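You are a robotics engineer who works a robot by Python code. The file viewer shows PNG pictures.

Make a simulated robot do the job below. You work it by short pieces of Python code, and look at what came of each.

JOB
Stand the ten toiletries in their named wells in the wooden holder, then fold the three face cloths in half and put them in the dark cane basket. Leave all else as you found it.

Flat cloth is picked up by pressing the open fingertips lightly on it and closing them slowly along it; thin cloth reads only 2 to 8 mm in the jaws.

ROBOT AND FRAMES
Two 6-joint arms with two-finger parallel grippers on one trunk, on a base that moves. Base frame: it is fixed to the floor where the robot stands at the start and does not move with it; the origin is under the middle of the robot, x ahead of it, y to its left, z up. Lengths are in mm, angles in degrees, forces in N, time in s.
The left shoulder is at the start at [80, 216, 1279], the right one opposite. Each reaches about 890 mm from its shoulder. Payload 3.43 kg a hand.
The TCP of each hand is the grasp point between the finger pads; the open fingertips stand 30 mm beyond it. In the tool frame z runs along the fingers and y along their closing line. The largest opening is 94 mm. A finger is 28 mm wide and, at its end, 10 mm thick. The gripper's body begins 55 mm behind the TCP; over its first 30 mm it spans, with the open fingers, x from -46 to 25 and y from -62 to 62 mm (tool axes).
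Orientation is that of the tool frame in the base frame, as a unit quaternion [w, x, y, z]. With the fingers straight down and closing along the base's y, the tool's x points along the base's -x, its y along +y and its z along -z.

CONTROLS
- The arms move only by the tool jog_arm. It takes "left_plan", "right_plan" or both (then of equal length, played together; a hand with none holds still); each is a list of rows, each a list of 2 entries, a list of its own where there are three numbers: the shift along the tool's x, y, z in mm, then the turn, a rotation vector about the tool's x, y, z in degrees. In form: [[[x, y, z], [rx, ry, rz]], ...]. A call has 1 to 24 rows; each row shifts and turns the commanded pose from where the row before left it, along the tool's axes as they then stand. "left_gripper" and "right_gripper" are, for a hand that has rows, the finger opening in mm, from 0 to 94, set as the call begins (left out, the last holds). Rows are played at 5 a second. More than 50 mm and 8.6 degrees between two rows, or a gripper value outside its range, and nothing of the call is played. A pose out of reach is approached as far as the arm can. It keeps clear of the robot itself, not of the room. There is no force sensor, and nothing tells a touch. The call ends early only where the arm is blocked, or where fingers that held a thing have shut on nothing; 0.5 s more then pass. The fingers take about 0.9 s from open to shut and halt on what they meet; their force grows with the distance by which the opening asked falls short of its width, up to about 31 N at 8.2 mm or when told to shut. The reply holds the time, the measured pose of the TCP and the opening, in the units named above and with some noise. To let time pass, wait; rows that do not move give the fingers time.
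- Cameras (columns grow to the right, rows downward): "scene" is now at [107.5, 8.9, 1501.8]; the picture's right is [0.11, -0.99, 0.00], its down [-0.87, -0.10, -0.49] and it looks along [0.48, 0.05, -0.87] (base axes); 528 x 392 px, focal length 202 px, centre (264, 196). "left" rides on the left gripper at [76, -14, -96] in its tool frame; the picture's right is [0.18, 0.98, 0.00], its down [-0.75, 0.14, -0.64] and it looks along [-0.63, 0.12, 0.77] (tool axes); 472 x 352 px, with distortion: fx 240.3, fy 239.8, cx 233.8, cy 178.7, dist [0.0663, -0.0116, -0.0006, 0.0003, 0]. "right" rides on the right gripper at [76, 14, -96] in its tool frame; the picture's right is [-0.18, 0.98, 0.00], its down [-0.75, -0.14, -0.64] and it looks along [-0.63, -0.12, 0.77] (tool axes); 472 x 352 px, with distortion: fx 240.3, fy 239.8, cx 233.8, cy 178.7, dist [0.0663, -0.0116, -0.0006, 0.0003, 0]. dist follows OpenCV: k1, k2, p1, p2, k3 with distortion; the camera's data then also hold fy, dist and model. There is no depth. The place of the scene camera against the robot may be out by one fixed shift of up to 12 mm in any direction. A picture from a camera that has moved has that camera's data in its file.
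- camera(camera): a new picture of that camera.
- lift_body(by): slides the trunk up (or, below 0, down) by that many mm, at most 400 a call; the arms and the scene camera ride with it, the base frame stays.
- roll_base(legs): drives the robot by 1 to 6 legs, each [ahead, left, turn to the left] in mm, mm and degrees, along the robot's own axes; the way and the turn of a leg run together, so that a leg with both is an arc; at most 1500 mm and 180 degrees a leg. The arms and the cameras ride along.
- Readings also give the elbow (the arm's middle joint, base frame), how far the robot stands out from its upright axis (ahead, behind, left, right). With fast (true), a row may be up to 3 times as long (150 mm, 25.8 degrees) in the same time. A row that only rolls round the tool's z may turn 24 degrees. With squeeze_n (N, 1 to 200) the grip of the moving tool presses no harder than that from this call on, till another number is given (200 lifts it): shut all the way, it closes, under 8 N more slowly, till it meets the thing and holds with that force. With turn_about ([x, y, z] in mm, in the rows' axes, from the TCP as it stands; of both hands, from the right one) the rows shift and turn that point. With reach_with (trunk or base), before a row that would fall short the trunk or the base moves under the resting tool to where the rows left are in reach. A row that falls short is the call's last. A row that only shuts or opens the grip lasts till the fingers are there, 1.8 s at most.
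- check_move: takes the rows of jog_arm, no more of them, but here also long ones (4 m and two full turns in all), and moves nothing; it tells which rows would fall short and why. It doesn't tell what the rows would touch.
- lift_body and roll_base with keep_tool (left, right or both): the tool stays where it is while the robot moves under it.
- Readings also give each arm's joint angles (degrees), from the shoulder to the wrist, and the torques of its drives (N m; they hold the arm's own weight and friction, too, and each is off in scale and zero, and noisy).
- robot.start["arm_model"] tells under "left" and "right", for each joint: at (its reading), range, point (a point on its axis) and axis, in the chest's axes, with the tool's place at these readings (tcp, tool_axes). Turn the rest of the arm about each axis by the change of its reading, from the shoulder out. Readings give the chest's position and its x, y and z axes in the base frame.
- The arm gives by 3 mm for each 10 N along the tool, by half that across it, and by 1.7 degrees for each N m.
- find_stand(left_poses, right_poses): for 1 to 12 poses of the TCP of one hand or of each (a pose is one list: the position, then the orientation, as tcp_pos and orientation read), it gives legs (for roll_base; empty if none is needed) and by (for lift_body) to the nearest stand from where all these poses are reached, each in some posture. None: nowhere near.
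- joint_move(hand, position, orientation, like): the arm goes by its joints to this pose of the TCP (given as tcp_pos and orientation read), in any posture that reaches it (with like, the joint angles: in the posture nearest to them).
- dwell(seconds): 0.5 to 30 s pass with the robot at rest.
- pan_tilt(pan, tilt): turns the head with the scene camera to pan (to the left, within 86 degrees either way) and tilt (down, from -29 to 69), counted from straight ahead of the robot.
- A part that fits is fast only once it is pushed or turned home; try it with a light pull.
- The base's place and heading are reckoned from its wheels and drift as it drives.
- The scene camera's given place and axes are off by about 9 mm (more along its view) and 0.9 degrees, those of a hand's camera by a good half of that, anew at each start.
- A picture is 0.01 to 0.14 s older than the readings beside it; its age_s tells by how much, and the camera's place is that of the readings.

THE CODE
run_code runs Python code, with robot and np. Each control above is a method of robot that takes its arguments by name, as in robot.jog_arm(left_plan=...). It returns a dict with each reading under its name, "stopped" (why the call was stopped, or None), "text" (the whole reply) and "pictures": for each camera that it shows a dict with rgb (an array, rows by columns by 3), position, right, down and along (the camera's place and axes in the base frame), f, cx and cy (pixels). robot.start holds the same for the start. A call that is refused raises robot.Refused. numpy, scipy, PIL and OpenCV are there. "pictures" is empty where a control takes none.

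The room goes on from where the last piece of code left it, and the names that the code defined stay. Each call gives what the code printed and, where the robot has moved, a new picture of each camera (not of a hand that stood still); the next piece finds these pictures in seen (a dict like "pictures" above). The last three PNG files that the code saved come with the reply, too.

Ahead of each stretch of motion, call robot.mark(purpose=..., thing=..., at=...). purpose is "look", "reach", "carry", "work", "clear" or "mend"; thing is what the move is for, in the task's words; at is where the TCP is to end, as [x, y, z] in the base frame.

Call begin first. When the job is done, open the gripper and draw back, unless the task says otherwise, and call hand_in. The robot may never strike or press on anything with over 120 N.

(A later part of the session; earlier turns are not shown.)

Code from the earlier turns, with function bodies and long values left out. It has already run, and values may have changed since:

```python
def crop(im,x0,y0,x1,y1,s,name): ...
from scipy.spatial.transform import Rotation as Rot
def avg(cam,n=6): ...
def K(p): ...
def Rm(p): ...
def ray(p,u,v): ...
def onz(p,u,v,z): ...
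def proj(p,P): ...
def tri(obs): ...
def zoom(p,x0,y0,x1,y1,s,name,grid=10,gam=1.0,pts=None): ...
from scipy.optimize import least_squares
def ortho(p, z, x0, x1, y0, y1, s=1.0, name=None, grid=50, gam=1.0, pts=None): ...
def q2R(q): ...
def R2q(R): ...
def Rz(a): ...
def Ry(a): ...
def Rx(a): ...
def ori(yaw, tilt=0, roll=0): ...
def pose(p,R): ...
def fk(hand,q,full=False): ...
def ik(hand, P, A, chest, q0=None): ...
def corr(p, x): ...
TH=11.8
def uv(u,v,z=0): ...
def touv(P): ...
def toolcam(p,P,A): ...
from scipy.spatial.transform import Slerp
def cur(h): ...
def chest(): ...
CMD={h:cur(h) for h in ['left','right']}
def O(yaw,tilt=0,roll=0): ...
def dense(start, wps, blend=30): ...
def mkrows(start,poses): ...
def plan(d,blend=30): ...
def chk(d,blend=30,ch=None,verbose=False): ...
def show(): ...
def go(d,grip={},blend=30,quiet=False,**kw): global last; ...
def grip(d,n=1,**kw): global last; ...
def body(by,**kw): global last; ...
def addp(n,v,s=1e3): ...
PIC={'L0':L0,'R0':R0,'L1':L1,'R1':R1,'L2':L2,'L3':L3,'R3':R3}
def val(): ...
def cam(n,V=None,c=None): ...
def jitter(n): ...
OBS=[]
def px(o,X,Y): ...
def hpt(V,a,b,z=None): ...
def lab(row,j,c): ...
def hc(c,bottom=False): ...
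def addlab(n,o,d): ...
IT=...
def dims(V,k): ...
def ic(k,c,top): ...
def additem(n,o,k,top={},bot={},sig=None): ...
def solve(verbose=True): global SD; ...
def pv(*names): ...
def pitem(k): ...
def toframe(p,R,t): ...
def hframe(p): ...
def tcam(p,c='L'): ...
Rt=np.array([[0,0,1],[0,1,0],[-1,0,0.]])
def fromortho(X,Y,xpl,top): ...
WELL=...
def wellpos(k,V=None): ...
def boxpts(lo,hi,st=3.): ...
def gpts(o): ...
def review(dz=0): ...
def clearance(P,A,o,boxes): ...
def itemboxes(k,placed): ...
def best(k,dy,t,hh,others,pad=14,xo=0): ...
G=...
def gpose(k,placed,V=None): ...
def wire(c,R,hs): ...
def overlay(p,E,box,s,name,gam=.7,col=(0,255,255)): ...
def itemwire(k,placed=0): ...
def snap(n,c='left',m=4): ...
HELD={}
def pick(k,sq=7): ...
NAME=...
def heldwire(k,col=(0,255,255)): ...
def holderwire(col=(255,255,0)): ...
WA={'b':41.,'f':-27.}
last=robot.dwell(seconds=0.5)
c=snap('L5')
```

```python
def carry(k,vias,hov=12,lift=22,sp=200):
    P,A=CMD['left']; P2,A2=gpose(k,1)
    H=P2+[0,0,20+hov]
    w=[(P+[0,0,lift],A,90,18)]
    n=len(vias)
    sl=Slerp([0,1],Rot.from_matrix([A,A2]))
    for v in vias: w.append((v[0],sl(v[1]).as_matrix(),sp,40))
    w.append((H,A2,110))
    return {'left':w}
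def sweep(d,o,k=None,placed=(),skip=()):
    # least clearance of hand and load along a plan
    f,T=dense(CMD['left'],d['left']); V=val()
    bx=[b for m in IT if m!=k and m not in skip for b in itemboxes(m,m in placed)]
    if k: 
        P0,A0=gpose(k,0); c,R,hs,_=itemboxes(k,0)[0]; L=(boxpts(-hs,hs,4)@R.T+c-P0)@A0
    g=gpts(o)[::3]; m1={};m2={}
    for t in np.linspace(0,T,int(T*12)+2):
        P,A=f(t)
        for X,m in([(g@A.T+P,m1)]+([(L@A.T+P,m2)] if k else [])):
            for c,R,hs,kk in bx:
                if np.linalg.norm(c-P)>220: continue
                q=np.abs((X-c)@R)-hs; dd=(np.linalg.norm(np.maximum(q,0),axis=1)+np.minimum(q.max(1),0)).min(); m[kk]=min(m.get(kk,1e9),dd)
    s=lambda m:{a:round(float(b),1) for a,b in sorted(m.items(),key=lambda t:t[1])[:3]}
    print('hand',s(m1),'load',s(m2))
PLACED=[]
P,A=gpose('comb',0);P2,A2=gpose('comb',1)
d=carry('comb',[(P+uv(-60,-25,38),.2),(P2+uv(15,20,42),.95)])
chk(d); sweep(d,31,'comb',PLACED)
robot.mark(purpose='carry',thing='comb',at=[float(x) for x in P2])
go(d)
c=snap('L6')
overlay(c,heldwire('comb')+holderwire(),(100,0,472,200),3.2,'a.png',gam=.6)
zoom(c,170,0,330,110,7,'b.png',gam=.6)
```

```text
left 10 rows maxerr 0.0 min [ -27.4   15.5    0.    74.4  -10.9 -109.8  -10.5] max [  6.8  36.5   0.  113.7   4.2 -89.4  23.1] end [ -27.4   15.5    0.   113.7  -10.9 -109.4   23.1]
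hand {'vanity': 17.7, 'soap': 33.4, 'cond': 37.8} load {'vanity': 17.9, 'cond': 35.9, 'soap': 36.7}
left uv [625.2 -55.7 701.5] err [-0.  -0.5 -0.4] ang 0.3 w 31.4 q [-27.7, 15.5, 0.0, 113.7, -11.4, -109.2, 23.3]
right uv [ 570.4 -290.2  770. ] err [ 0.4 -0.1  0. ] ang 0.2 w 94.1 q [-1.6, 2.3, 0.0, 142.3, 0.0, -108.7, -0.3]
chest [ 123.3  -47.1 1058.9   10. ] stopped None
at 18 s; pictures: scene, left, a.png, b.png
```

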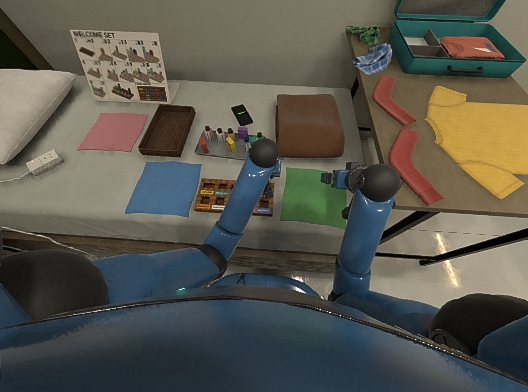

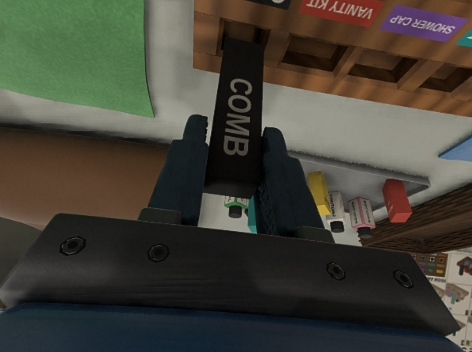

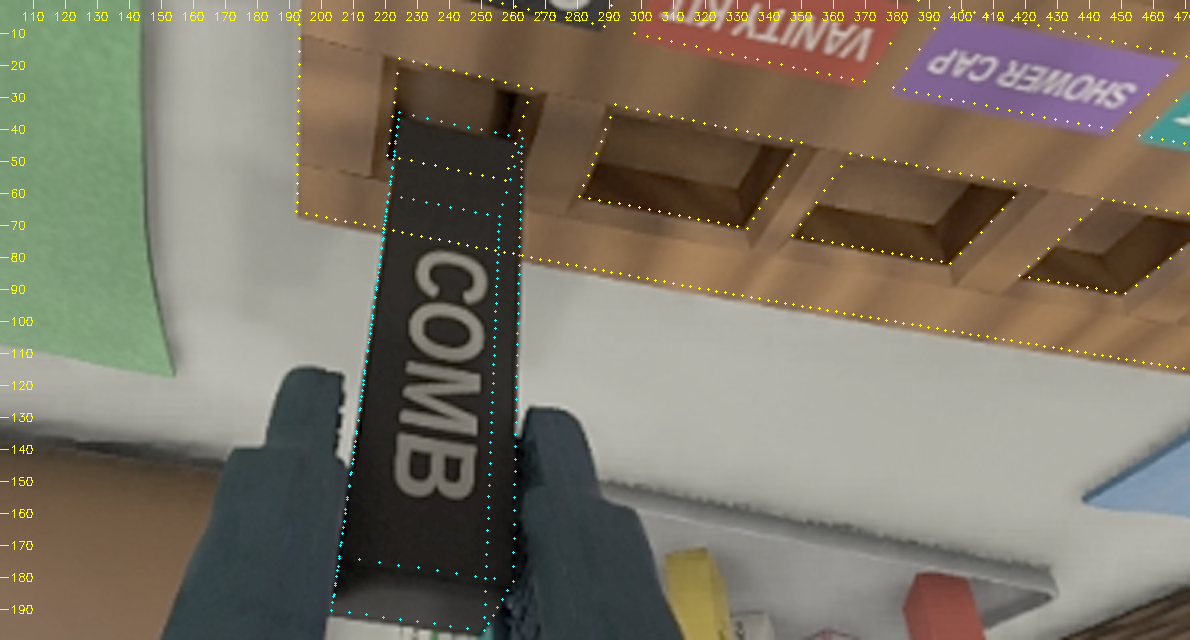

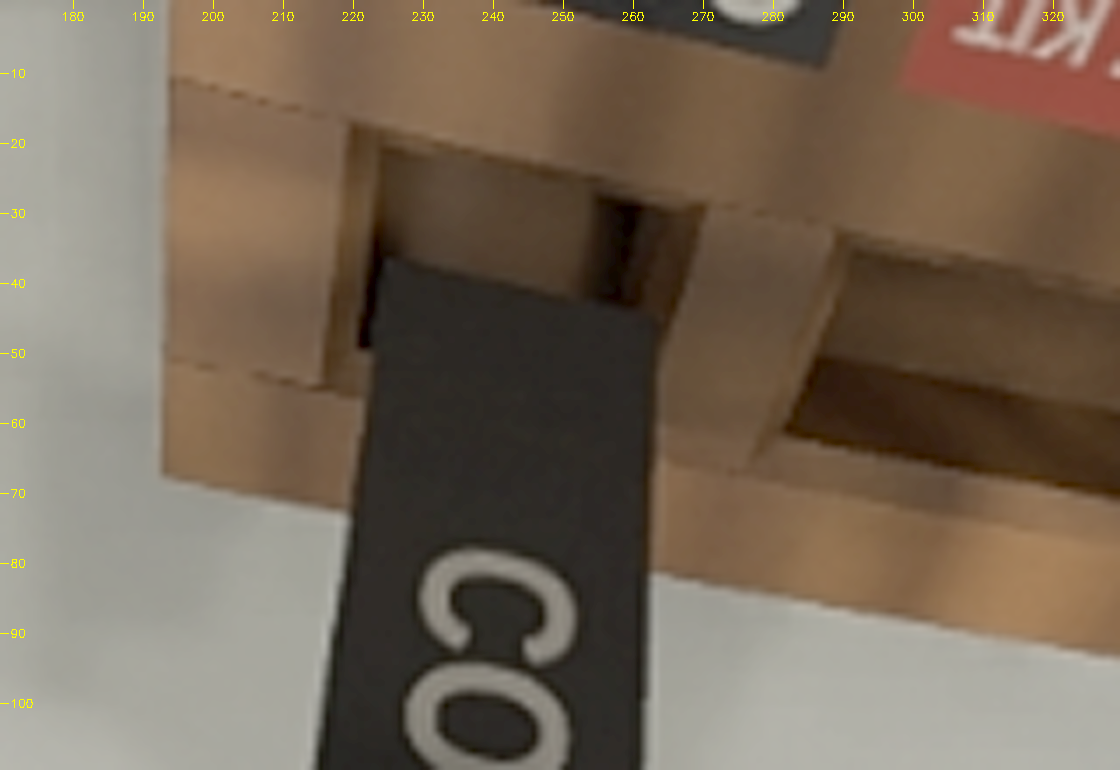

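```python
G.update({'soap':[90,24,36,47.5,18,0,90],'lotion':[0,28,40,42,17,0,0],'cond':[-90,32,36,43,18,-5,0],'shampoo':[0,28,34,42,17,0,0],
   'cap':[0,30,58,44.5,17,0,0],'vanity':[90,24,38,47.5,18,0,-90],'dental':[0,22,44,97,17,0,0],'mouth':[0,26,40,42,17,0,0],'gel':[0,28,42,42,17,0,0]})
def insert(k,off=(0,0,0)):
    P2,A2=gpose(k,1); P2=P2+uv(*off)
    robot.mark(purpose='carry',thing=NAME[k],at=[float(x) for x in P2])
    return go({'left':[(P2+[0,0,22],A2,70,0),(P2,A2,45)]})
insert('comb',(0,0,.3))
c=snap('L7',m=2)
overlay(c,heldwire('comb')+holderwire(),(100,0,472,200),3.2,'a.png',gam=.6)
```

```text
left uv [625.3 -55.9 670. ] err [ 0.1 -0.7 -0.2] ang 0.3 w 31.4 q [-27.6, 13.0, 0.0, 110.8, -11.0, -103.9, 24.3]
right uv [ 570.4 -290.3  770. ] err [ 0.4 -0.2  0. ] ang 0.2 w 94.1 q [-1.6, 2.3, 0.0, 142.3, 0.0, -108.7, -0.3]
chest [ 123.3  -47.2 1058.9   10. ] stopped None
at 19 s; pictures: scene, left, a.png
```

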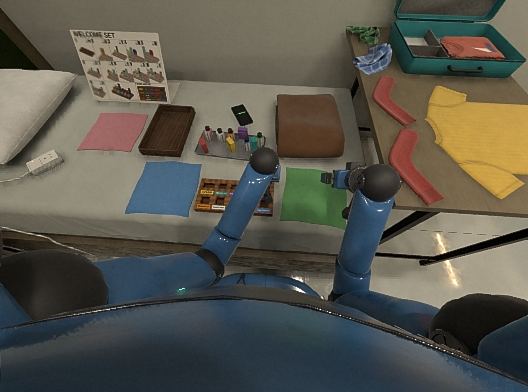

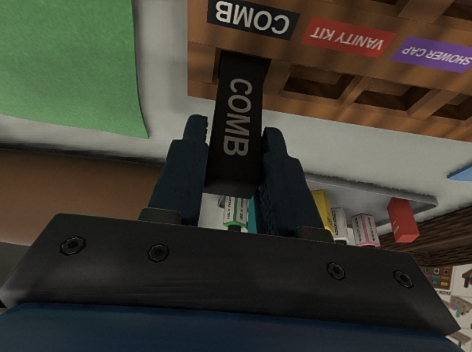

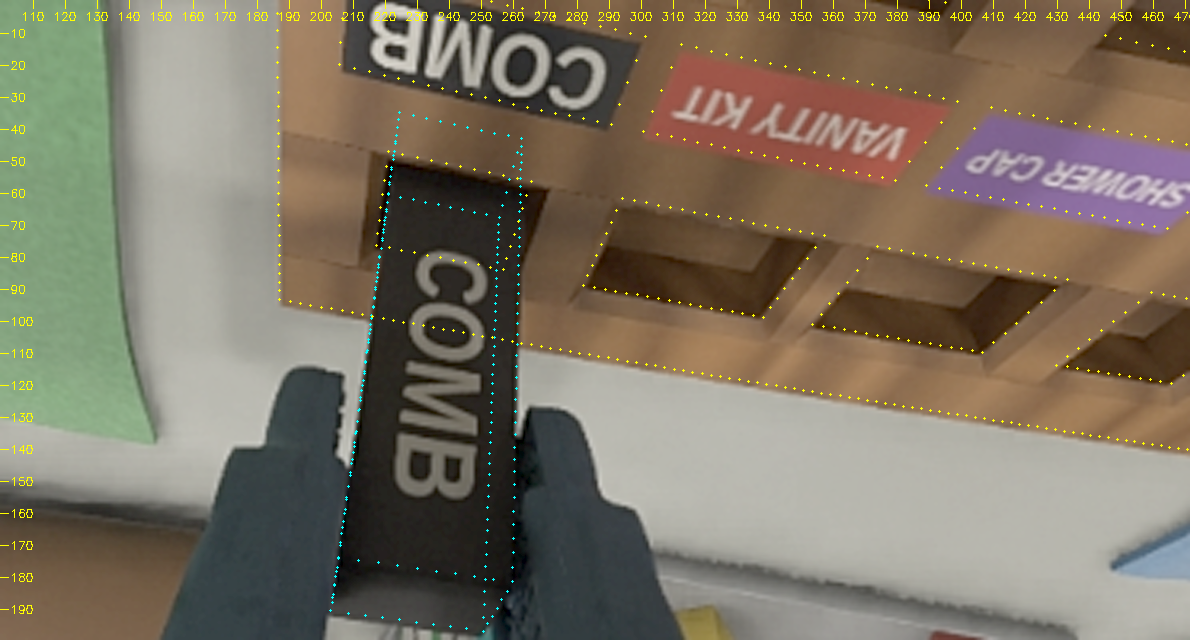

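```python
def release(k,o):
    robot.mark(purpose='clear',thing=NAME[k],at=[float(x) for x in CMD['left'][0]])
    grip({'left':o},1); PLACED.append(k)
def topre(k,vias,back=45,up=8,pre=45,sp=220):
    P,A=CMD['left']; P2,A2=gpose(k,0)
    w=[(P-back*A[:,2]+[0,0,up],A,130,20)]
    sl=Slerp([0,1],Rot.from_matrix([A,A2]))
    for v in vias: w.append((v[0],sl(v[1]).as_matrix(),sp,45))
    w.append((P2-pre*A2[:,2],A2,150))
    return {'left':w}
G['soap'][2]=38
P2,A2=gpose('soap',0)
d=topre('soap',[(uv(700,70,725),.55)],back=45,up=12)
chk(d); sweep(d,38,None,['comb'])
release('comb',38)
robot.mark(purpose='reach',thing='soap',at=[float(x) for x in P2])
go(d)
c=snap('L8')
overlay(c,sum([itemwire(k) for k in IT if k not in PLACED],[]),(40,0,440,240),3,'a.png')
zoom(PIC['L7'],180,0,472,150,4.4,'b.png',gam=.6)
zoom(PIC['L6'],180,0,472,150,4.4,'c.png',gam=.6)
```

```text
left 11 rows maxerr 0.0 min [ -28.2   13.5    0.    67.7  -18.1 -113.9   23.4] max [ -8.2  38.9   0.  117.6 -10.9 -90.6  47. ] end [ -8.2  38.9   0.   67.7 -18.1 -90.6  47. ]
hand {'comb': 5.6, 'soap': 18.5, 'mouth': 26.1} load {}
{'left': 38.6} None
left uv [823.4  96.2 668.8] err [-0.8  0.2  0.5] ang 0.3 w 38.6 q [-8.3, 38.8, 0.0, 68.0, -18.4, -90.8, 47.3]
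right uv [ 570.3 -290.3  770. ] err [ 0.3 -0.2  0. ] ang 0.2 w 94.1 q [-1.6, 2.3, 0.0, 142.3, 0.0, -108.7, -0.3]
chest [ 123.2  -47.2 1058.9   10. ] stopped None
at 23 s; pictures: scene, left, a.png, b.png, c.png
```

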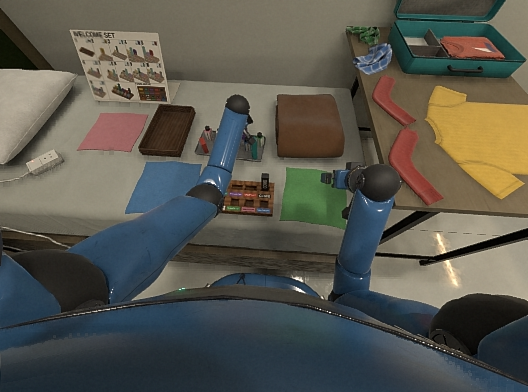

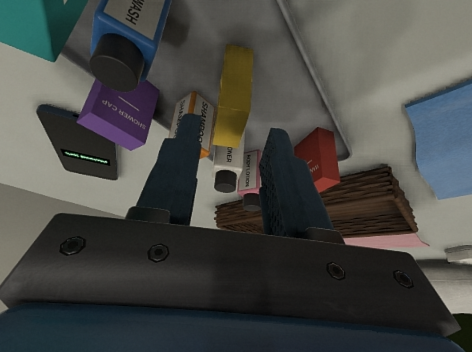

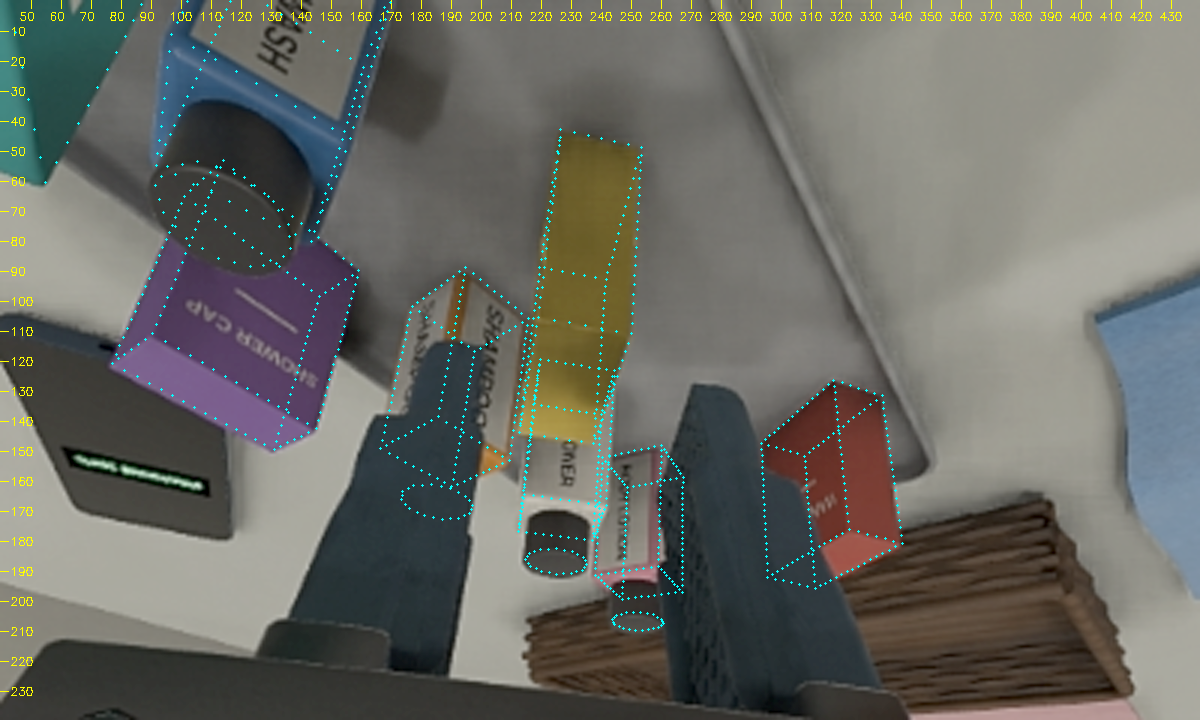

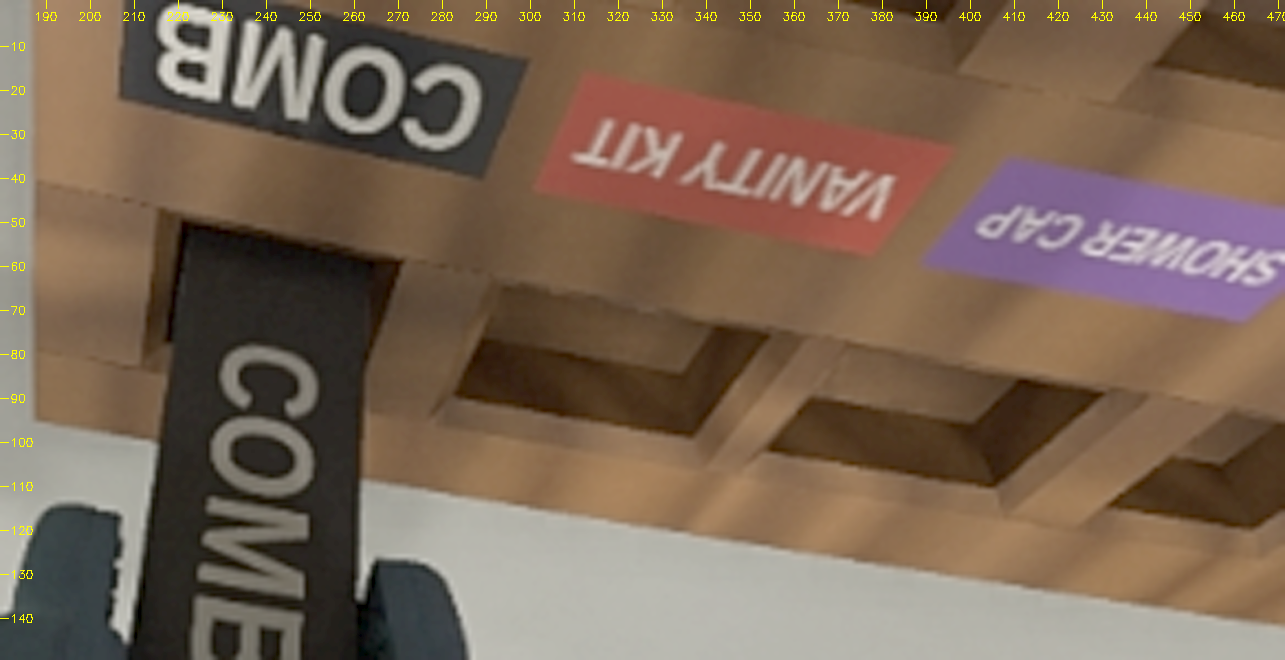

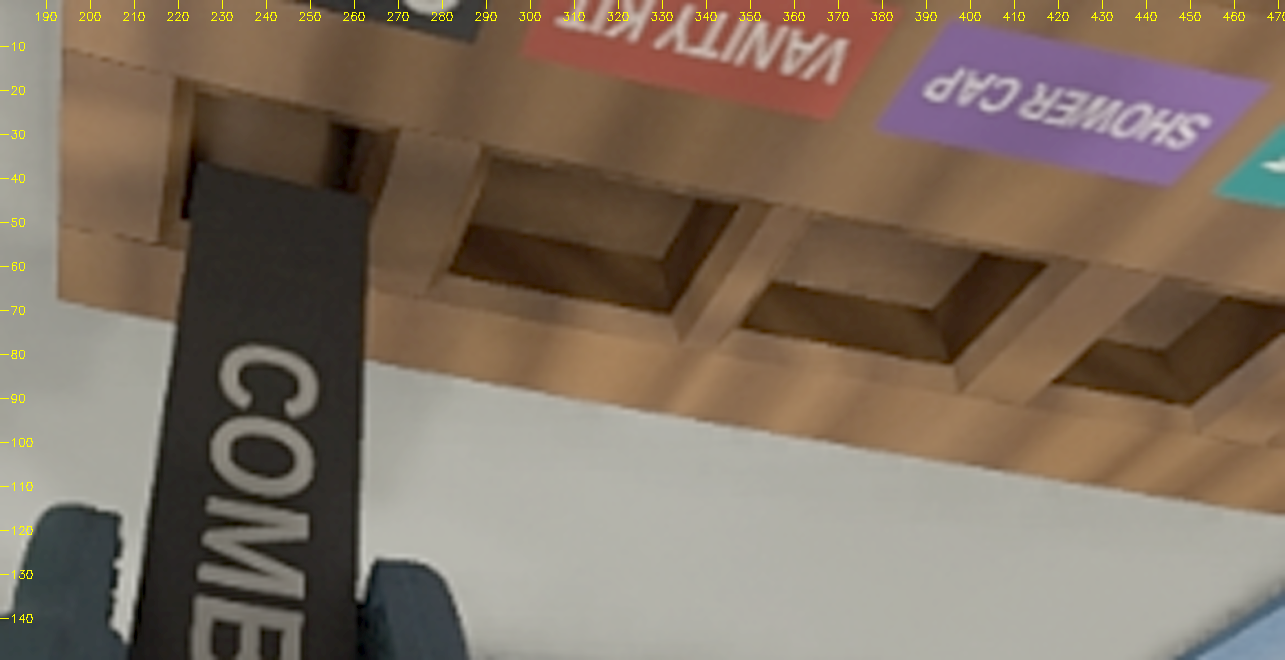

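```python
for n,v,s in [('wb',41,1.0),('wf',-27,1.0),('wc',1.5,1),('wz',4,1.5),('wo',5,1.5),('wd',20,3)]: addp(n,v,s)
def wc(k,c,lev):
    def f(V):
        r,j=WELL[k]; w,d,h=dims(V,k); m=V['wo'] if lev=='o' else V['wc']
        return hpt(V,V['w'+r]+(d/2+m)*(-1 if c[0]=='n' else 1),(2-j)*V['hp']+(w/2+m)*(1 if c[1]=='l' else -1),V['hz']-{'o':0,'i':V['wz'],'b':V['wd']}[lev])
    return f
def addwell(n,o,d):
    for k,cs in d.items():
        for c,xy in cs.items(): OBS.append((n,wc(k,c[1:],c[0]),*px(o,*xy),.6,'w'+k+c))
o=(180,0,4.4)
addlab('L7',o,{('b',4):dict(fr=(120,98),nl=(530,60),fl=(484,179)),('b',3):dict(nr=(584,71),nl=(955,148),fr=(535,190),fl=(870,257)),('b',2):dict(nr=(1010,155),fr=(922,267),fl=(1245,323)),('h',0):dict(fr=(35,420))})
addwell('L7',o,{'vanity':dict(ifr=(453,397),ifl=(693,438),bfl=(683,374),onr=(497,281),ofr=(430,420),ofl=(703,468)),'cap':dict(ifr=(768,450),ifl=(993,486),bfl=(970,423),ofl=(1005,515)),'dental':dict(ifr=(1110,505),ifl=(1255,530),bfl=(1222,463)),'comb':dict(onr=(162,208),onl=(402,261),ofr=(143,365))})
addlab('L6',o,{('b',4):dict(fl=(475,43)),('b',3):dict(fr=(520,55),fl=(832,120)),('b',2):dict(fr=(876,128),fl=(1170,187),nl=(1272,84)),('b',1):dict(fr=(1213,194)),('h',0):dict(fr=(58,299))})
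addwell('L6',o,{'vanity':dict(ifr=(447,272),ifl=(668,312),bfl=(662,258)),'cap':dict(ifr=(742,326),ifl=(950,363),bfl=(932,308)),'dental':dict(ifr=(1053,381),ifl=(1190,405),bfl=(1165,347))})
addwell('L1',(0,20,6),{'gel':dict(ifr=(147,414),ofr=(123,436),onr=(45,240)),'cond':dict(ifr=(470,469),ofr=(444,486),onr=(396,307),ifl=(622,496)),'shampoo':dict(onr=(722,363))})
addwell('R1',(255,15,6),{'mouth':dict(ifr=(176,574),ifl=(302,549),onr=(152,448)),'lotion':dict(ifr=(432,524),ifl=(565,497)),'gel':dict(ifr=(702,472),ifl=(845,441)),'cond':dict(ifr=(1000,410),ifl=(1158,376)),'comb':dict(ifr=(190,803),ifl=(305,783))})
o=(40,0,3)
additem('L8',o,'cap',dict(fr=(110,365),nr=(152,337),nl=(316,430),fl=(274,452)),dict(nl=(359,275)),sig=.7)
additem('L8',o,'vanity',dict(nr=(902,544)),dict(fr=(834,380),nr=(884,397)),sig=.7)
additem('L8',o,'soap',{},dict(fr=(561,130),nr=(642,148)),sig=.7)
additem('L8',o,'cond',dict(c=(555,562)));additem('L8',o,'lotion',dict(c=(637,622)));additem('L8',o,'mouth',dict(c=(224,218)),sig=1)
o=(120,0,4)
additem('L5',o,'soap',dict(nl=(175,511),fl=(106,549)),dict(nr=(43,100),nl=(231,290)))
additem('L5',o,'vanity',dict(fr=(698,408),nr=(842,365),nl=(867,547),fl=(748,572)),dict(fr=(682,160),nr=(803,110)))
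additem('L5',o,'shampoo',dict(nr=(74,582),nl=(200,590)),dict(nl=(240,405)),sig=1.2)
additem('L5',o,'lotion',{},dict(nr=(592,461),nl=(697,480)),sig=1.2)
solve()
pv(*['L%d'%i for i in range(6)]);pv(*'hu hv hyaw hz hp bedz z0 wb wf wc wz wo wd'.split())
for k in list(IT)+['bot']: pitem(k)
def wellpos(k,V=None):
    V=V or val(); r,j=WELL[k]; return hpt(V,V['w'+r],(2-j)*V['hp'],V['hz']-V['wd'])
```

```text
rms 0.42 bad [('R1', 'f2fl', array([-1.8,  0.6])), ('R1', 'b1fl', array([-2.1,  0.3])), ('R1', 'b0nr', array([ 1.9, -0.4])), ('L3', 'gel1nl', array([1.4, 0.8])), ('L3', 'cond0fl', array([0.4, 2.1]))]
L0=0.33±0.28, L1=0.69±0.53, L2=1.38±0.99, L3=-0.02±0.10, L4=0.27±0.09, L5=0.22±0.07
hu=591.87±0.88, hv=59.46±0.42, hyaw=-0.53±0.11, hz=584.95±1.01, hp=57.14±0.12, bedz=561.37±1.65, z0=564.16±0.95, wb=40.52±0.31, wf=-27.39±0.32, wc=1.07±0.15, wz=3.73±0.24, wo=4.30±0.15, wd=19.96±0.37
dental_u=807.01±0.89, dental_v=3.69±0.60, dental_y=-67.38±0.63, dental_w=27.21±0.30, dental_d=19.43±0.32, dental_h=108.82±0.53
soap_u=843.59±0.82, soap_v=112.17±0.48, soap_y=-50.45±0.42, soap_w=41.52±0.31, soap_d=19.46±0.32, soap_h=56.85±0.44
comb_u=831.97±0.86, comb_v=181.74±0.52, comb_y=-6.06±0.82, comb_w=27.05±0.34, comb_d=19.15±0.38, comb_h=108.80±0.62
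vanity_u=832.69±0.83, vanity_v=232.00±0.57, vanity_y=-61.35±0.33, vanity_w=41.46±0.32, vanity_d=19.40±0.20, vanity_h=56.63±0.40
cap_u=918.81±1.01, cap_v=66.50±0.57, cap_y=-3.70±0.57, cap_w=41.00±0.30, cap_d=19.31±0.36, cap_h=56.29±0.45
mouth_u=851.04±0.92, mouth_v=38.58±0.58, mouth_y=16.68±1.53
gel_u=880.51±1.07, gel_v=-15.45±0.77, gel_y=-36.04±1.94
shampoo_u=896.53±1.00, shampoo_v=118.50±0.60, shampoo_y=1.26±1.50
cond_u=894.69±0.96, cond_v=165.30±0.64, cond_y=41.15±1.79
lotion_u=904.70±1.00, lotion_v=222.54±0.75, lotion_y=-12.04±2.23
bot_w=26.30±0.25, bot_h=52.36±0.51, bot_c=67.70±0.47
at 23 s; pictures: none, as the robot has not moved
```

```python
k='soap'
P,A=gpose(k,0);P2,A2=gpose(k,1)
save=CMD['left']; CMD['left']=(P,A)
d=carry(k,[(P+uv(-70,15,33),.05),(P2+uv(22,-3,33),.9)],hov=10)
chk(d,verbose=True); sweep(d,20,k,PLACED)
CMD['left']=save
sweep({'left':[(P,A,90)]},38,None,PLACED)
```

```text
left 10 rows maxerr 15.0 min [  -7.    15.6    0.    59.3  -27.7 -115.    45.8] max [ -6.1  40.5   0.  102.5 -17.7 -83.7  84. ] end [  -6.1   15.6    0.   102.5  -27.7 -115.    84. ]
[[  -6.8   40.5    0.    59.3  -17.7  -83.7   47.6    0. ]
 [  -6.8   37.6    0.    67.2  -17.8  -88.5   46.6    0. ]
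 [  -6.6   30.7    0.    80.3  -18.2  -94.8   45.8    0. ]
 [  -6.8   27.4    0.    86.3  -20.   -99.2   50.3    0. ]
 [  -7.    25.6    0.    89.4  -22.1 -103.1   57.     0. ]
 [  -7.    23.8    0.    92.2  -23.9 -106.9   63.5    0. ]
 [  -6.8   22.2    0.    94.8  -25.4 -110.7   69.8    0. ]
 [  -6.5   21.1    0.    96.5  -26.5 -114.3   76.2    0. ]
 [  -6.1   17.6    0.   100.5  -27.4 -115.    81.5    9.9]
 [  -6.1   15.6    0.   102.5  -27.7 -115.    84.    15. ]]
hand {'dental': 14.4, 'shampoo': 14.9, 'mouth': 29.1} load {'shampoo': 17.6, 'cond': 39.3, 'mouth': 42.5}
hand {'soap': 9.2, 'shampoo': 10.3, 'dental': 14.4} load {}
at 23 s; pictures: none, as the robot has not moved
```

```python
def rcheck(h,poses):
    r=robot.check_move(**{h+'_plan':mkrows(CMD[h],poses)}); print(r['text'])
rcheck('left',[(P,A)]+[(w[0],w[1]) for w in d['left']]+[(P2,A2)])
for dz in [0,15,30,45]:
    print(dz,ik('left',P2+[0,0,30],A2,chest()+[0,0,dz,0],last['left_joint angles']),ik('left',P2,A2,chest()+[0,0,dz,0],last['left_joint angles']))
for kk in ['vanity','dental']:
  Pv,Av=gpose(kk,1)
  for dz in [-30,0,30]: print(kk,dz,ik('left',Pv+[0,0,30],Av,chest()+[0,0,dz,0],[0,15,0,100,0,-100,0]))
for kk in ['lotion','cond','shampoo','cap','gel']:
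  Pv,Av=gpose(kk,0)
  for dz in [-30,0,30]: print(kk,dz,ik('left',Pv,Av,chest()+[0,0,dz,0],[0,45,0,50,0,-70,0]))
```

```text
left hand would fall short: row 4, 5 (row 4: joint 5 at its end (1 is at the shoulder); short by 9.0 mm and 3.0 degrees; another posture of the arm reaches the last pose; with reach_with the robot looks for a place from which the rows are in reach)
0 (array([  -6.1,   15.6,    0. ,  102.5,  -27.7, -115. ,   84. ]), np.float64(14.961941791872114)) (array([  -5.9,   15.8,    0. ,   98.3,  -26.4, -114.8,   86.1]), np.float64(1.8658175910420713e-10))
15 (array([  -6. ,   15.7,    0. ,  100.4,  -27. , -115. ,   85. ]), np.float64(7.178002714341612)) (array([  -5.9,   15.1,    0. ,   96.4,  -25.9, -112.5,   87.3]), np.float64(2.973842722117525e-13))
30 (array([  -5.9,   15.8,    0. ,   98.3,  -26.4, -114.8,   86.1]), np.float64(1.8658175910420713e-10)) (array([  -5.9,   14.6,    0. ,   94.4,  -25.5, -110.2,   88.5]), np.float64(2.6722339726116727e-13))
45 (array([  -5.9,   15.1,    0. ,   96.4,  -25.9, -112.5,   87.3]), np.float64(2.973842722117525e-13)) (array([  -5.9,   14.1,    0. ,   92.3,  -25.1, -107.9,   89.7]), np.float64(4.1619048318575e-11))
vanity -30 (array([  -4.5,   17.7,    0. ,  105.6,   27.6, -115. ,  -70. ]), np.float64(12.042330252271785))
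vanity 0 (array([  -4.6,   17.2,    0. ,  101.9,   26.3, -114.1,  -72.1]), np.float64(3.1750348516997565e-13))
vanity 30 (array([  -4.6,   15.6,    0. ,   98.5,   25.4, -109.6,  -74.5]), np.float64(2.444756756232275e-13))
dental -30 (array([  -2.2,   11.8,    0. ,  126.3,   -1.5, -115. ,    2.6]), np.float64(4.800292990094956))
dental 0 (array([  -2.2,    9.5,    0. ,  123.7,   -1.4, -111.2,    2.7]), np.float64(1.8987570201083496e-13))
dental 30 (array([  -2.2,    6.7,    0. ,  120.9,   -1.3, -105.6,    2.9]), np.float64(4.685998701097192e-13))
lotion -30 (array([ 11.4,  48.1,   0. ,  46.3,  10.7, -68.4, -23.3]), np.float64(2.099053715695116e-13))
lotion 0 (array([ 11.4,  49. ,   0. ,  39.2,  11.3, -62.3, -24.6]), np.float64(2.3354481658162356e-12))
lotion 30 (array([ 11.4,  51.9,   0. ,  28. ,  12.3, -54.2, -26.6]), np.float64(3.3017933774254193e-12))
cond -30 (array([ 12.5,  52.5,   0. ,  36.6,  28.4, -73.7, -63.9]), np.float64(3.5396037200642377e-13))
cond 0 (array([ 12.5,  55.6,   0. ,  24.9,  30. , -66.1, -68.4]), np.float64(3.552996069519519e-13))
cond 30 (array([ 12.3,  59. ,   0. ,  12.5,  32.3, -57.2, -73.5]), np.float64(6.338104298669978))
shampoo -30 (array([ -0.7,  43.4,   0. ,  55.2,  -1.8, -70.7,   3.9]), np.float64(2.9094528786046345e-12))
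shampoo 0 (array([ -0.7,  43.5,   0. ,  49.6,  -1.9, -65.2,   4.1]), np.float64(8.670373792017873e-13))
shampoo 30 (array([ -0.7,  44.5,   0. ,  42.3,  -2. , -58.9,   4.3]), np.float64(1.1682845358288097e-11))
cap -30 (array([ -4.6,  48.3,   0. ,  45.8,  -1.5, -64.1,   2.9]), np.float64(2.5793990798385574e-13))
cap 0 (array([ -4.6,  49.2,   0. ,  38.5,  -1.6, -57.8,   3.1]), np.float64(4.929963413153751e-12))
cap 30 (array([ -4.6,  52.3,   0. ,  26.8,  -1.7, -49.2,   3.4]), np.float64(1.8326397867737398e-13))
gel -30 (array([ -7.3,  46.1,   0. ,  50.2,  13. , -71.3, -28.4]), np.float64(2.0306186328982713e-11))
gel 0 (array([ -7.3,  46.6,   0. ,  43.9,  13.5, -65.7, -29.8]), np.float64(4.2380150192911563e-13))
gel 30 (array([ -7.3,  48.3,   0. ,  35. ,  14.4, -58.8, -31.8]), np.float64(1.579470180233124e-12))
at 23 s; pictures: scene
```

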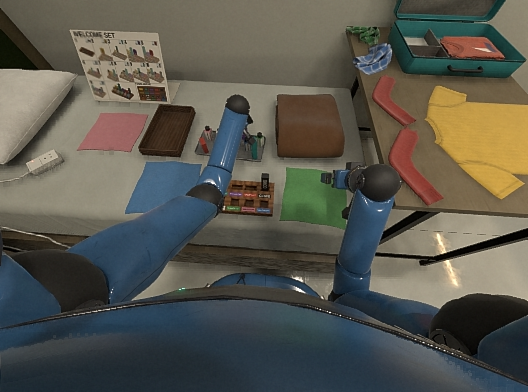

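```python
k='soap'
pick(k)
print(last['left_gripper_width'])
robot.mark(purpose='carry',thing='soap',at=[float(x) for x in P2])
body(36)
sl=Slerp([0,1],Rot.from_matrix([A,A2]))
d={'left':[(P+uv(-70,15,36),sl(.05).as_matrix(),170,40),(P2+uv(22,-3,33),sl(.9).as_matrix(),200,30),(P2+[0,0,30],A2,110)]}
chk(d)
go(d)
c=snap('L9')
overlay(c,heldwire(k)+holderwire(),(100,0,400,200),4,'a.png',gam=.6)
```

```text
{'left': 23.8} None
23.8
left uv [838.1 108.  663.9] err [ 0.1  0.5 -0.2] ang 0.2 w 23.8 q [-6.8, 40.4, 0.0, 57.8, -17.9, -82.2, 48.0]
right uv [ 570.4 -290.4  804.9] err [ 0.4 -0.3 -1.1] ang 0.2 w 94.1 q [-1.6, 2.3, 0.0, 142.3, 0.0, -108.7, -0.3]
chest [ 123.6  -47.1 1094.5   10. ] stopped None
left 9 rows maxerr 0.0 min [  -7.    15.5    0.    65.1  -26.2 -114.    47.3] max [ -6.   36.3   0.   97.7 -17.9 -85.3  86.6] end [  -6.    15.5    0.    97.7  -26.2 -114.    86.6]
left uv [632.4 166.2 659.2] err [-0.9 -0.1  0.3] ang 0.2 w 23.8 q [-5.9, 15.3, 0.0, 98.1, -26.1, -114.0, 86.4]
right uv [ 570.1 -290.3  805.6] err [ 0.1 -0.3 -0.4] ang 0.2 w 94.1 q [-1.6, 2.3, 0.0, 142.4, 0.0, -108.7, -0.3]
chest [ 123.2  -47.2 1094.5   10. ] stopped None
at 29 s; pictures: scene, right, left, a.png
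```

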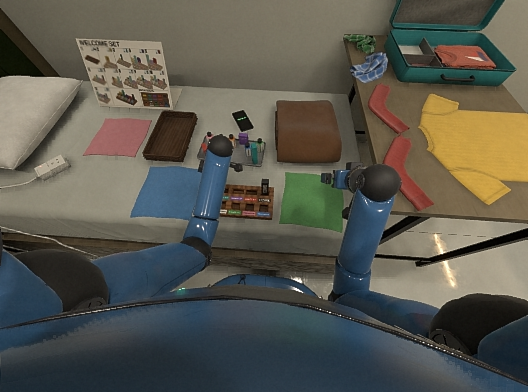

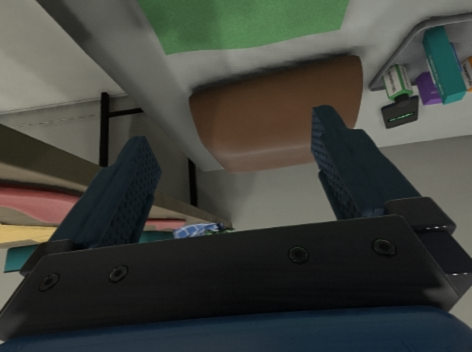

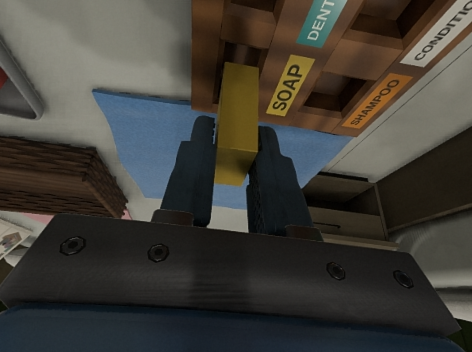

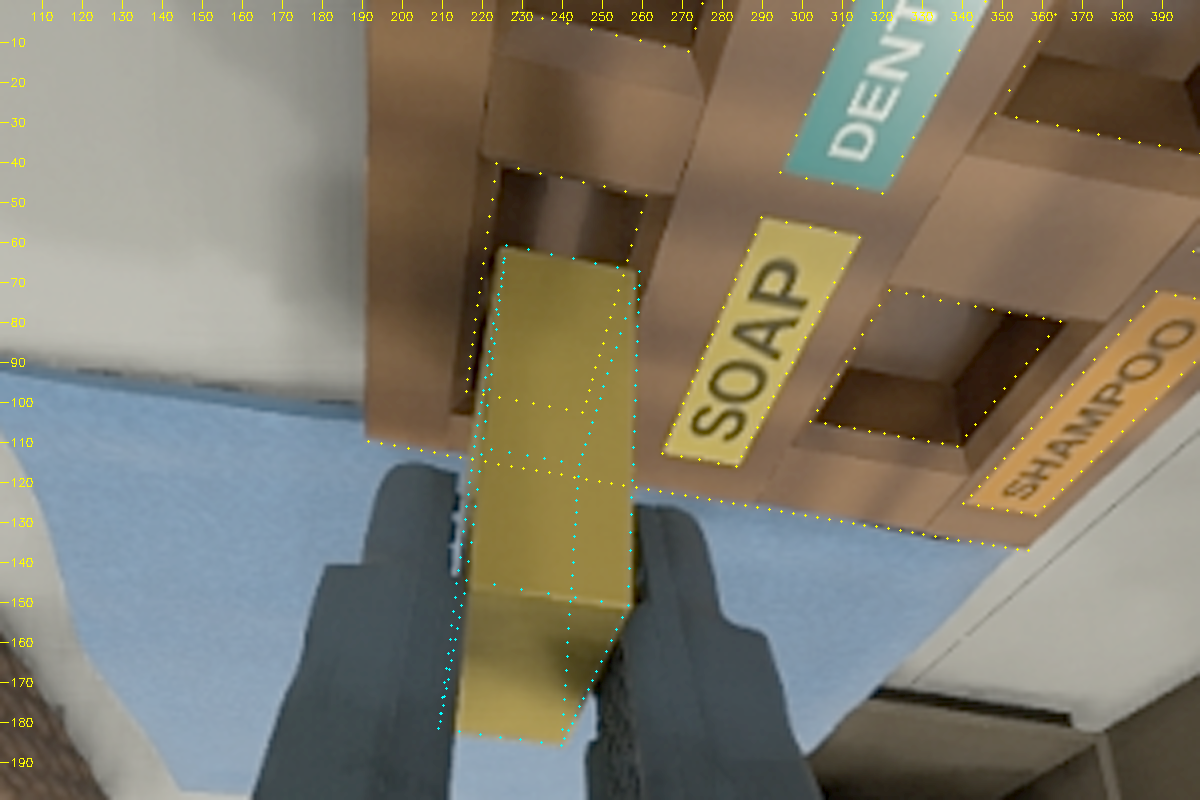

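```python
insert('soap',(0.4,0,0))
c=snap('L10',m=2)
overlay(c,heldwire('soap')+holderwire(),(100,0,400,200),4,'a.png',gam=.6)
```

```text
left uv [633.9 165.  632.2] err [ 0.4 -1.   3.3] ang 0.4 w 24.4 q [-6.0, 14.5, 0.0, 94.2, -25.2, -109.8, 89.1]
right uv [ 569.7 -290.   805.9] err [-0.3 -0.1 -0.1] ang 0.2 w 94.1 q [-1.7, 2.3, 0.0, 142.4, 0.0, -108.8, -0.2]
chest [ 123.   -47.7 1094.5   10. ] stopped None
at 30 s; pictures: scene, left, a.png
```

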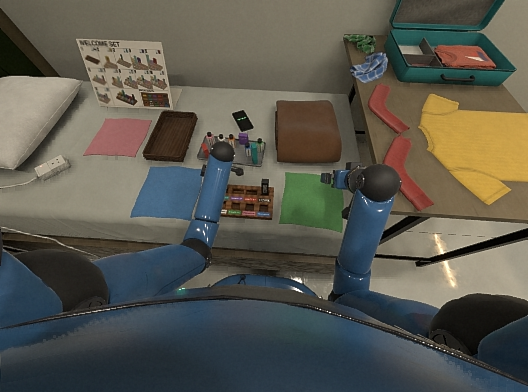

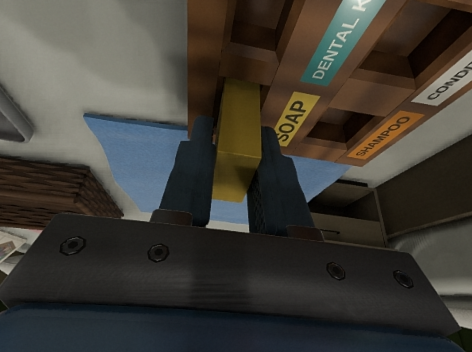

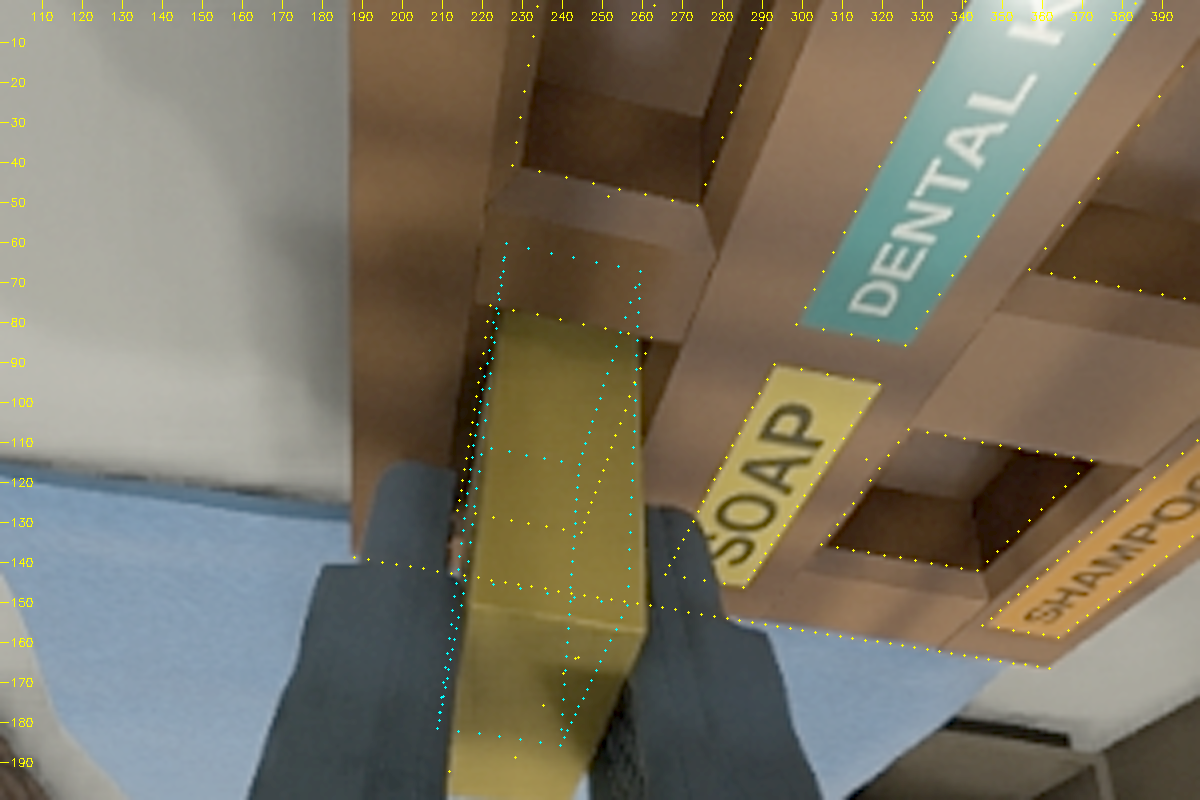

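```python
zoom(PIC['L10'],180,50,300,240,5.5,'a.png',gam=.55)
zoom(PIC['L9'],180,30,300,220,5.5,'b.png',gam=.55)
print(last['text'])
```

```text
time: 30.0
left_tcp_pos: [586.8, 291.1, 632.2]
left_orientation: [-0.132, 0.758, -0.619, -0.158]
left_gripper_width: 24.4
left_joint angles: [-6.0, 14.5, 0.0, 94.2, -25.2, -109.8, 89.1]
left_joint torques: [1.45, 8.76, -0.08, 4.57, -0.69, -0.14, -0.01]
left_elbow: [291.0, 188.0, 753.0]
right_tcp_pos: [617.0, -167.4, 805.9]
right_orientation: [0.308, -0.099, 0.946, 0.031]
right_gripper_width: 94.1
right_joint angles: [-1.7, 2.3, 0.0, 142.4, 0.0, -108.8, -0.2]
right_joint torques: [-0.23, 9.96, -0.08, 5.5, -0.01, 0.66, 0.04]
right_elbow: [290.0, -235.0, 734.0]
left joints allow a turn about the tool's z of: [260.0, -80.0]
trunk travel left (down, up): [-426.0, 414.0]
robot x, y, heading: [124.7, -47.9, 10.0]
stands out: [560.0, 410.0, 340.0, 340.0]
chest position: [123.0, -47.7, 1094.5]
chest axes: [[0.9847, 0.1742, 0.0002], [-0.1742, 0.9847, 0.0005], [-0.0001, -0.0006, 1.0]]
head pan, tilt: [6.5, 60.9]
at 30 s; pictures: a.png, b.png
```

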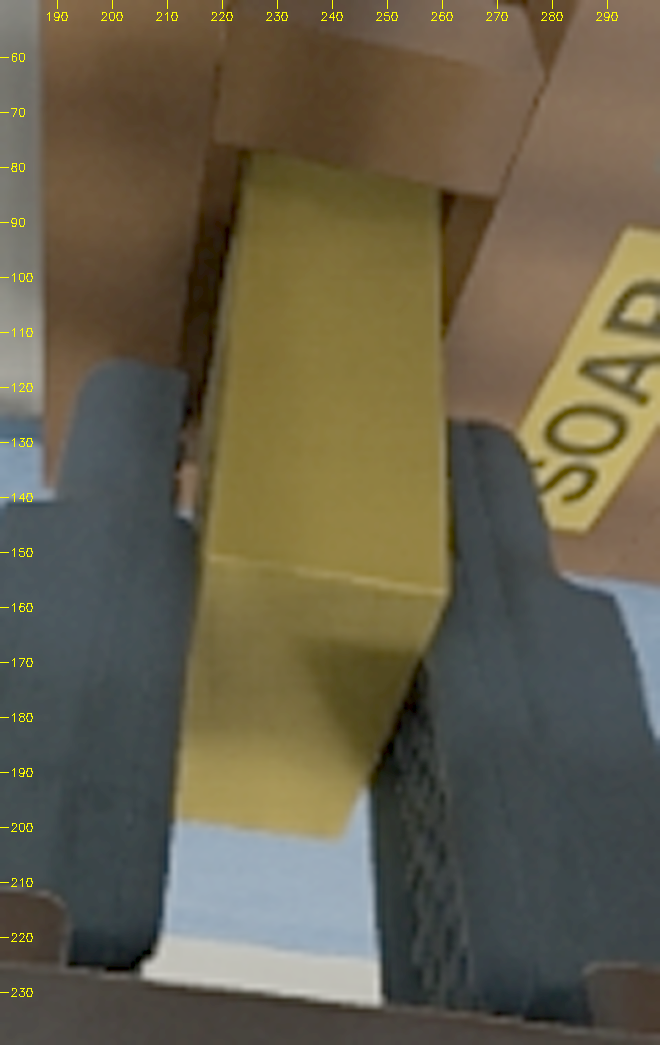

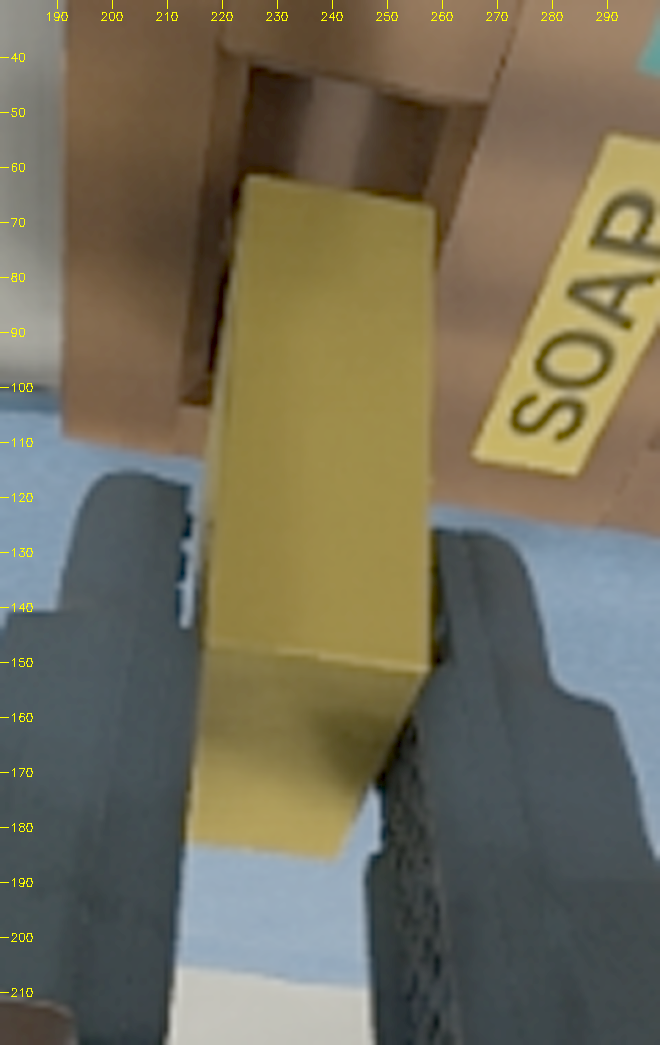

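```python
def fitbox(c,k,o,corners,edges=(),yaw0=None,x0=None):
    # corners: {(a,b,top):px}, a,b=+-1 along depth,width ; edges: [((a,b),px)] points on upright edges ; pose relative to its well
    V=val(); w,d,h=dims(V,k); W=wellpos(k); Rh=Rz(TH+V['hyaw'])
    def pt(x,a,b,t): return W+Rh@(x[:3]+Rot.from_rotvec(np.radians(x[3:6])).as_matrix()@[a*d/2,b*w/2,t*h])
    def f(x):
        r=[proj(c,pt(x,*key))[0]-px(o,*xy) for key,xy in corners.items()]
        e=[]
        for (a,b),xy in edges:
            p0,p1=proj(c,[pt(x,a,b,.2),pt(x,a,b,.8)]); n=np.array([p1[1]-p0[1],p0[0]-p1[0]]); e.append(n@(px(o,*xy)-p0)/np.linalg.norm(n))
        return np.r_[np.concatenate(r)/.5,np.array(e)/.5,(x-(x0 if x0 is not None else 0))/[10,10,20,15,15,5]]
    s=least_squares(f,np.zeros(6) if x0 is None else np.array(x0,float)); print('pose',s.x,'sd',np.sqrt(np.diag(np.linalg.inv(s.jac.T@s.jac))),'res',s.fun[:-6]*.5)
    print('bottom corners',[Rh.T@(pt(s.x,a,b,0)-W) for a in(-1,1) for b in(-1,1)])
    return s.x
fitbox(cam('L10'),'soap',(180,50,5.5),{(1,-1,1):(208,555),(-1,-1,1):(446,594),(-1,1,1):(342,839)},[((1,-1),(250,152)),((-1,-1),(441,190))])
fitbox(cam('L9'),'soap',(180,30,5.5),{(1,-1,1):(207,646),(-1,-1,1):(431,670),(-1,1,1):(337,859),(1,-1,0):(247,174),(-1,-1,0):(434,208)},x0=np.array([0,0,30,0,0,0]))
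```

```text
pose [-0.   0.3 14.2  8.1 -0.1  0.3] sd [0.4 1.3 0.5 0.5 0.3 0.4] res [-0.3  0.2  0.3 -0.2 -0.1 -0.1 -0.3  0.2]
bottom corners [array([ -9.6, -20.3,  11.3]), array([-9.9, 20.8, 17.1]), array([  9.8, -20.2,  11.3]), array([ 9.6, 20.9, 17.2])]
pose [-0.1 -0.1 30.5 -0.7 -1.6  0.1] sd [0.3 0.5 0.5 0.4 0.3 0.5] res [ 0.2 -0.4 -0.2  0.5  0.1  0.1  0.2  0.  -0.3 -0.1]
bottom corners [array([ -9.8, -20.9,  30.5]), array([-9.8, 20.6, 29.9]), array([  9.7, -20.9,  31. ]), array([ 9.6, 20.6, 30.5])]
at 30 s; pictures: none, as the robot has not moved
```

```python
def inhand(k,x,tool):
    V=val(); Rh=Rz(TH+V['hyaw']); pb=wellpos(k)+Rh@x[:3]; Rb=Rh@Rot.from_rotvec(np.radians(x[3:6])).as_matrix(); P,A=tool
    return Rb.T@(P-pb),Rb.T@A
def toolat(k,ih,off,rv=(0,0,0)):
    V=val(); Rh=Rz(TH+V['hyaw']); Rb=Rh@Rot.from_rotvec(np.radians(rv)).as_matrix(); return wellpos(k)+Rh@np.array(off,float)+Rb@ih[0],Rb@ih[1]
x=fitbox(cam('L10'),'soap',(180,50,5.5),{(1,-1,1):(208,555),(-1,-1,1):(446,594),(-1,1,1):(342,839)},[((1,-1),(250,152)),((-1,-1),(441,190))])
ih=inhand('soap',x,PIC['L10']['tool']); print(ih[0])
T1=toolat('soap',ih,(0,-.3,18),(6,0,0)); T2=toolat('soap',ih,(0.3,-.8,22),(0,0,0))
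d={'left':[(T1[0],T1[1],25,0),(T2[0],T2[1],25)]}; chk(d)
robot.mark(purpose='mend',thing='soap',at=[float(v) for v in T2[0]])
go(d)
c=snap('L11')
zoom(c,180,40,300,230,5.5,'a.png',gam=.55)
overlay(c,holderwire(),(150,0,400,200),4.5,'b.png',gam=.6)
```

```text
pose [-0.   0.3 14.2  8.1 -0.1  0.3] sd [0.4 1.3 0.5 0.5 0.3 0.4] res [-0.3  0.2  0.3 -0.2 -0.1 -0.1 -0.3  0.2]
bottom corners [array([ -9.6, -20.3,  11.3]), array([-9.9, 20.8, 17.1]), array([  9.8, -20.2,  11.3]), array([ 9.6, 20.9, 17.2])]
[ 0.7 -1.2 53.7]
left 3 rows maxerr 0.0 min [  -5.2   14.6    0.    94.6  -23.9 -111.7   86.4] max [  -1.5   14.8    0.    97.1  -16.8 -110.1   88.3] end [  -1.5   14.8    0.    97.1  -16.8 -111.7   86.4]
left uv [633.6 171.5 641.7] err [-0.8 -0.1  1. ] ang 0.3 w 24.1 q [-1.5, 14.6, 0.0, 97.7, -16.6, -111.9, 86.3]
right uv [ 570.1 -289.7  806. ] err [0.  0.3 0. ] ang 0.2 w 94.1 q [-1.7, 2.4, 0.0, 142.4, 0.0, -108.8, -0.3]
chest [ 123.1  -46.9 1094.5   10. ] stopped None
at 31 s; pictures: scene, left, a.png, b.png
```

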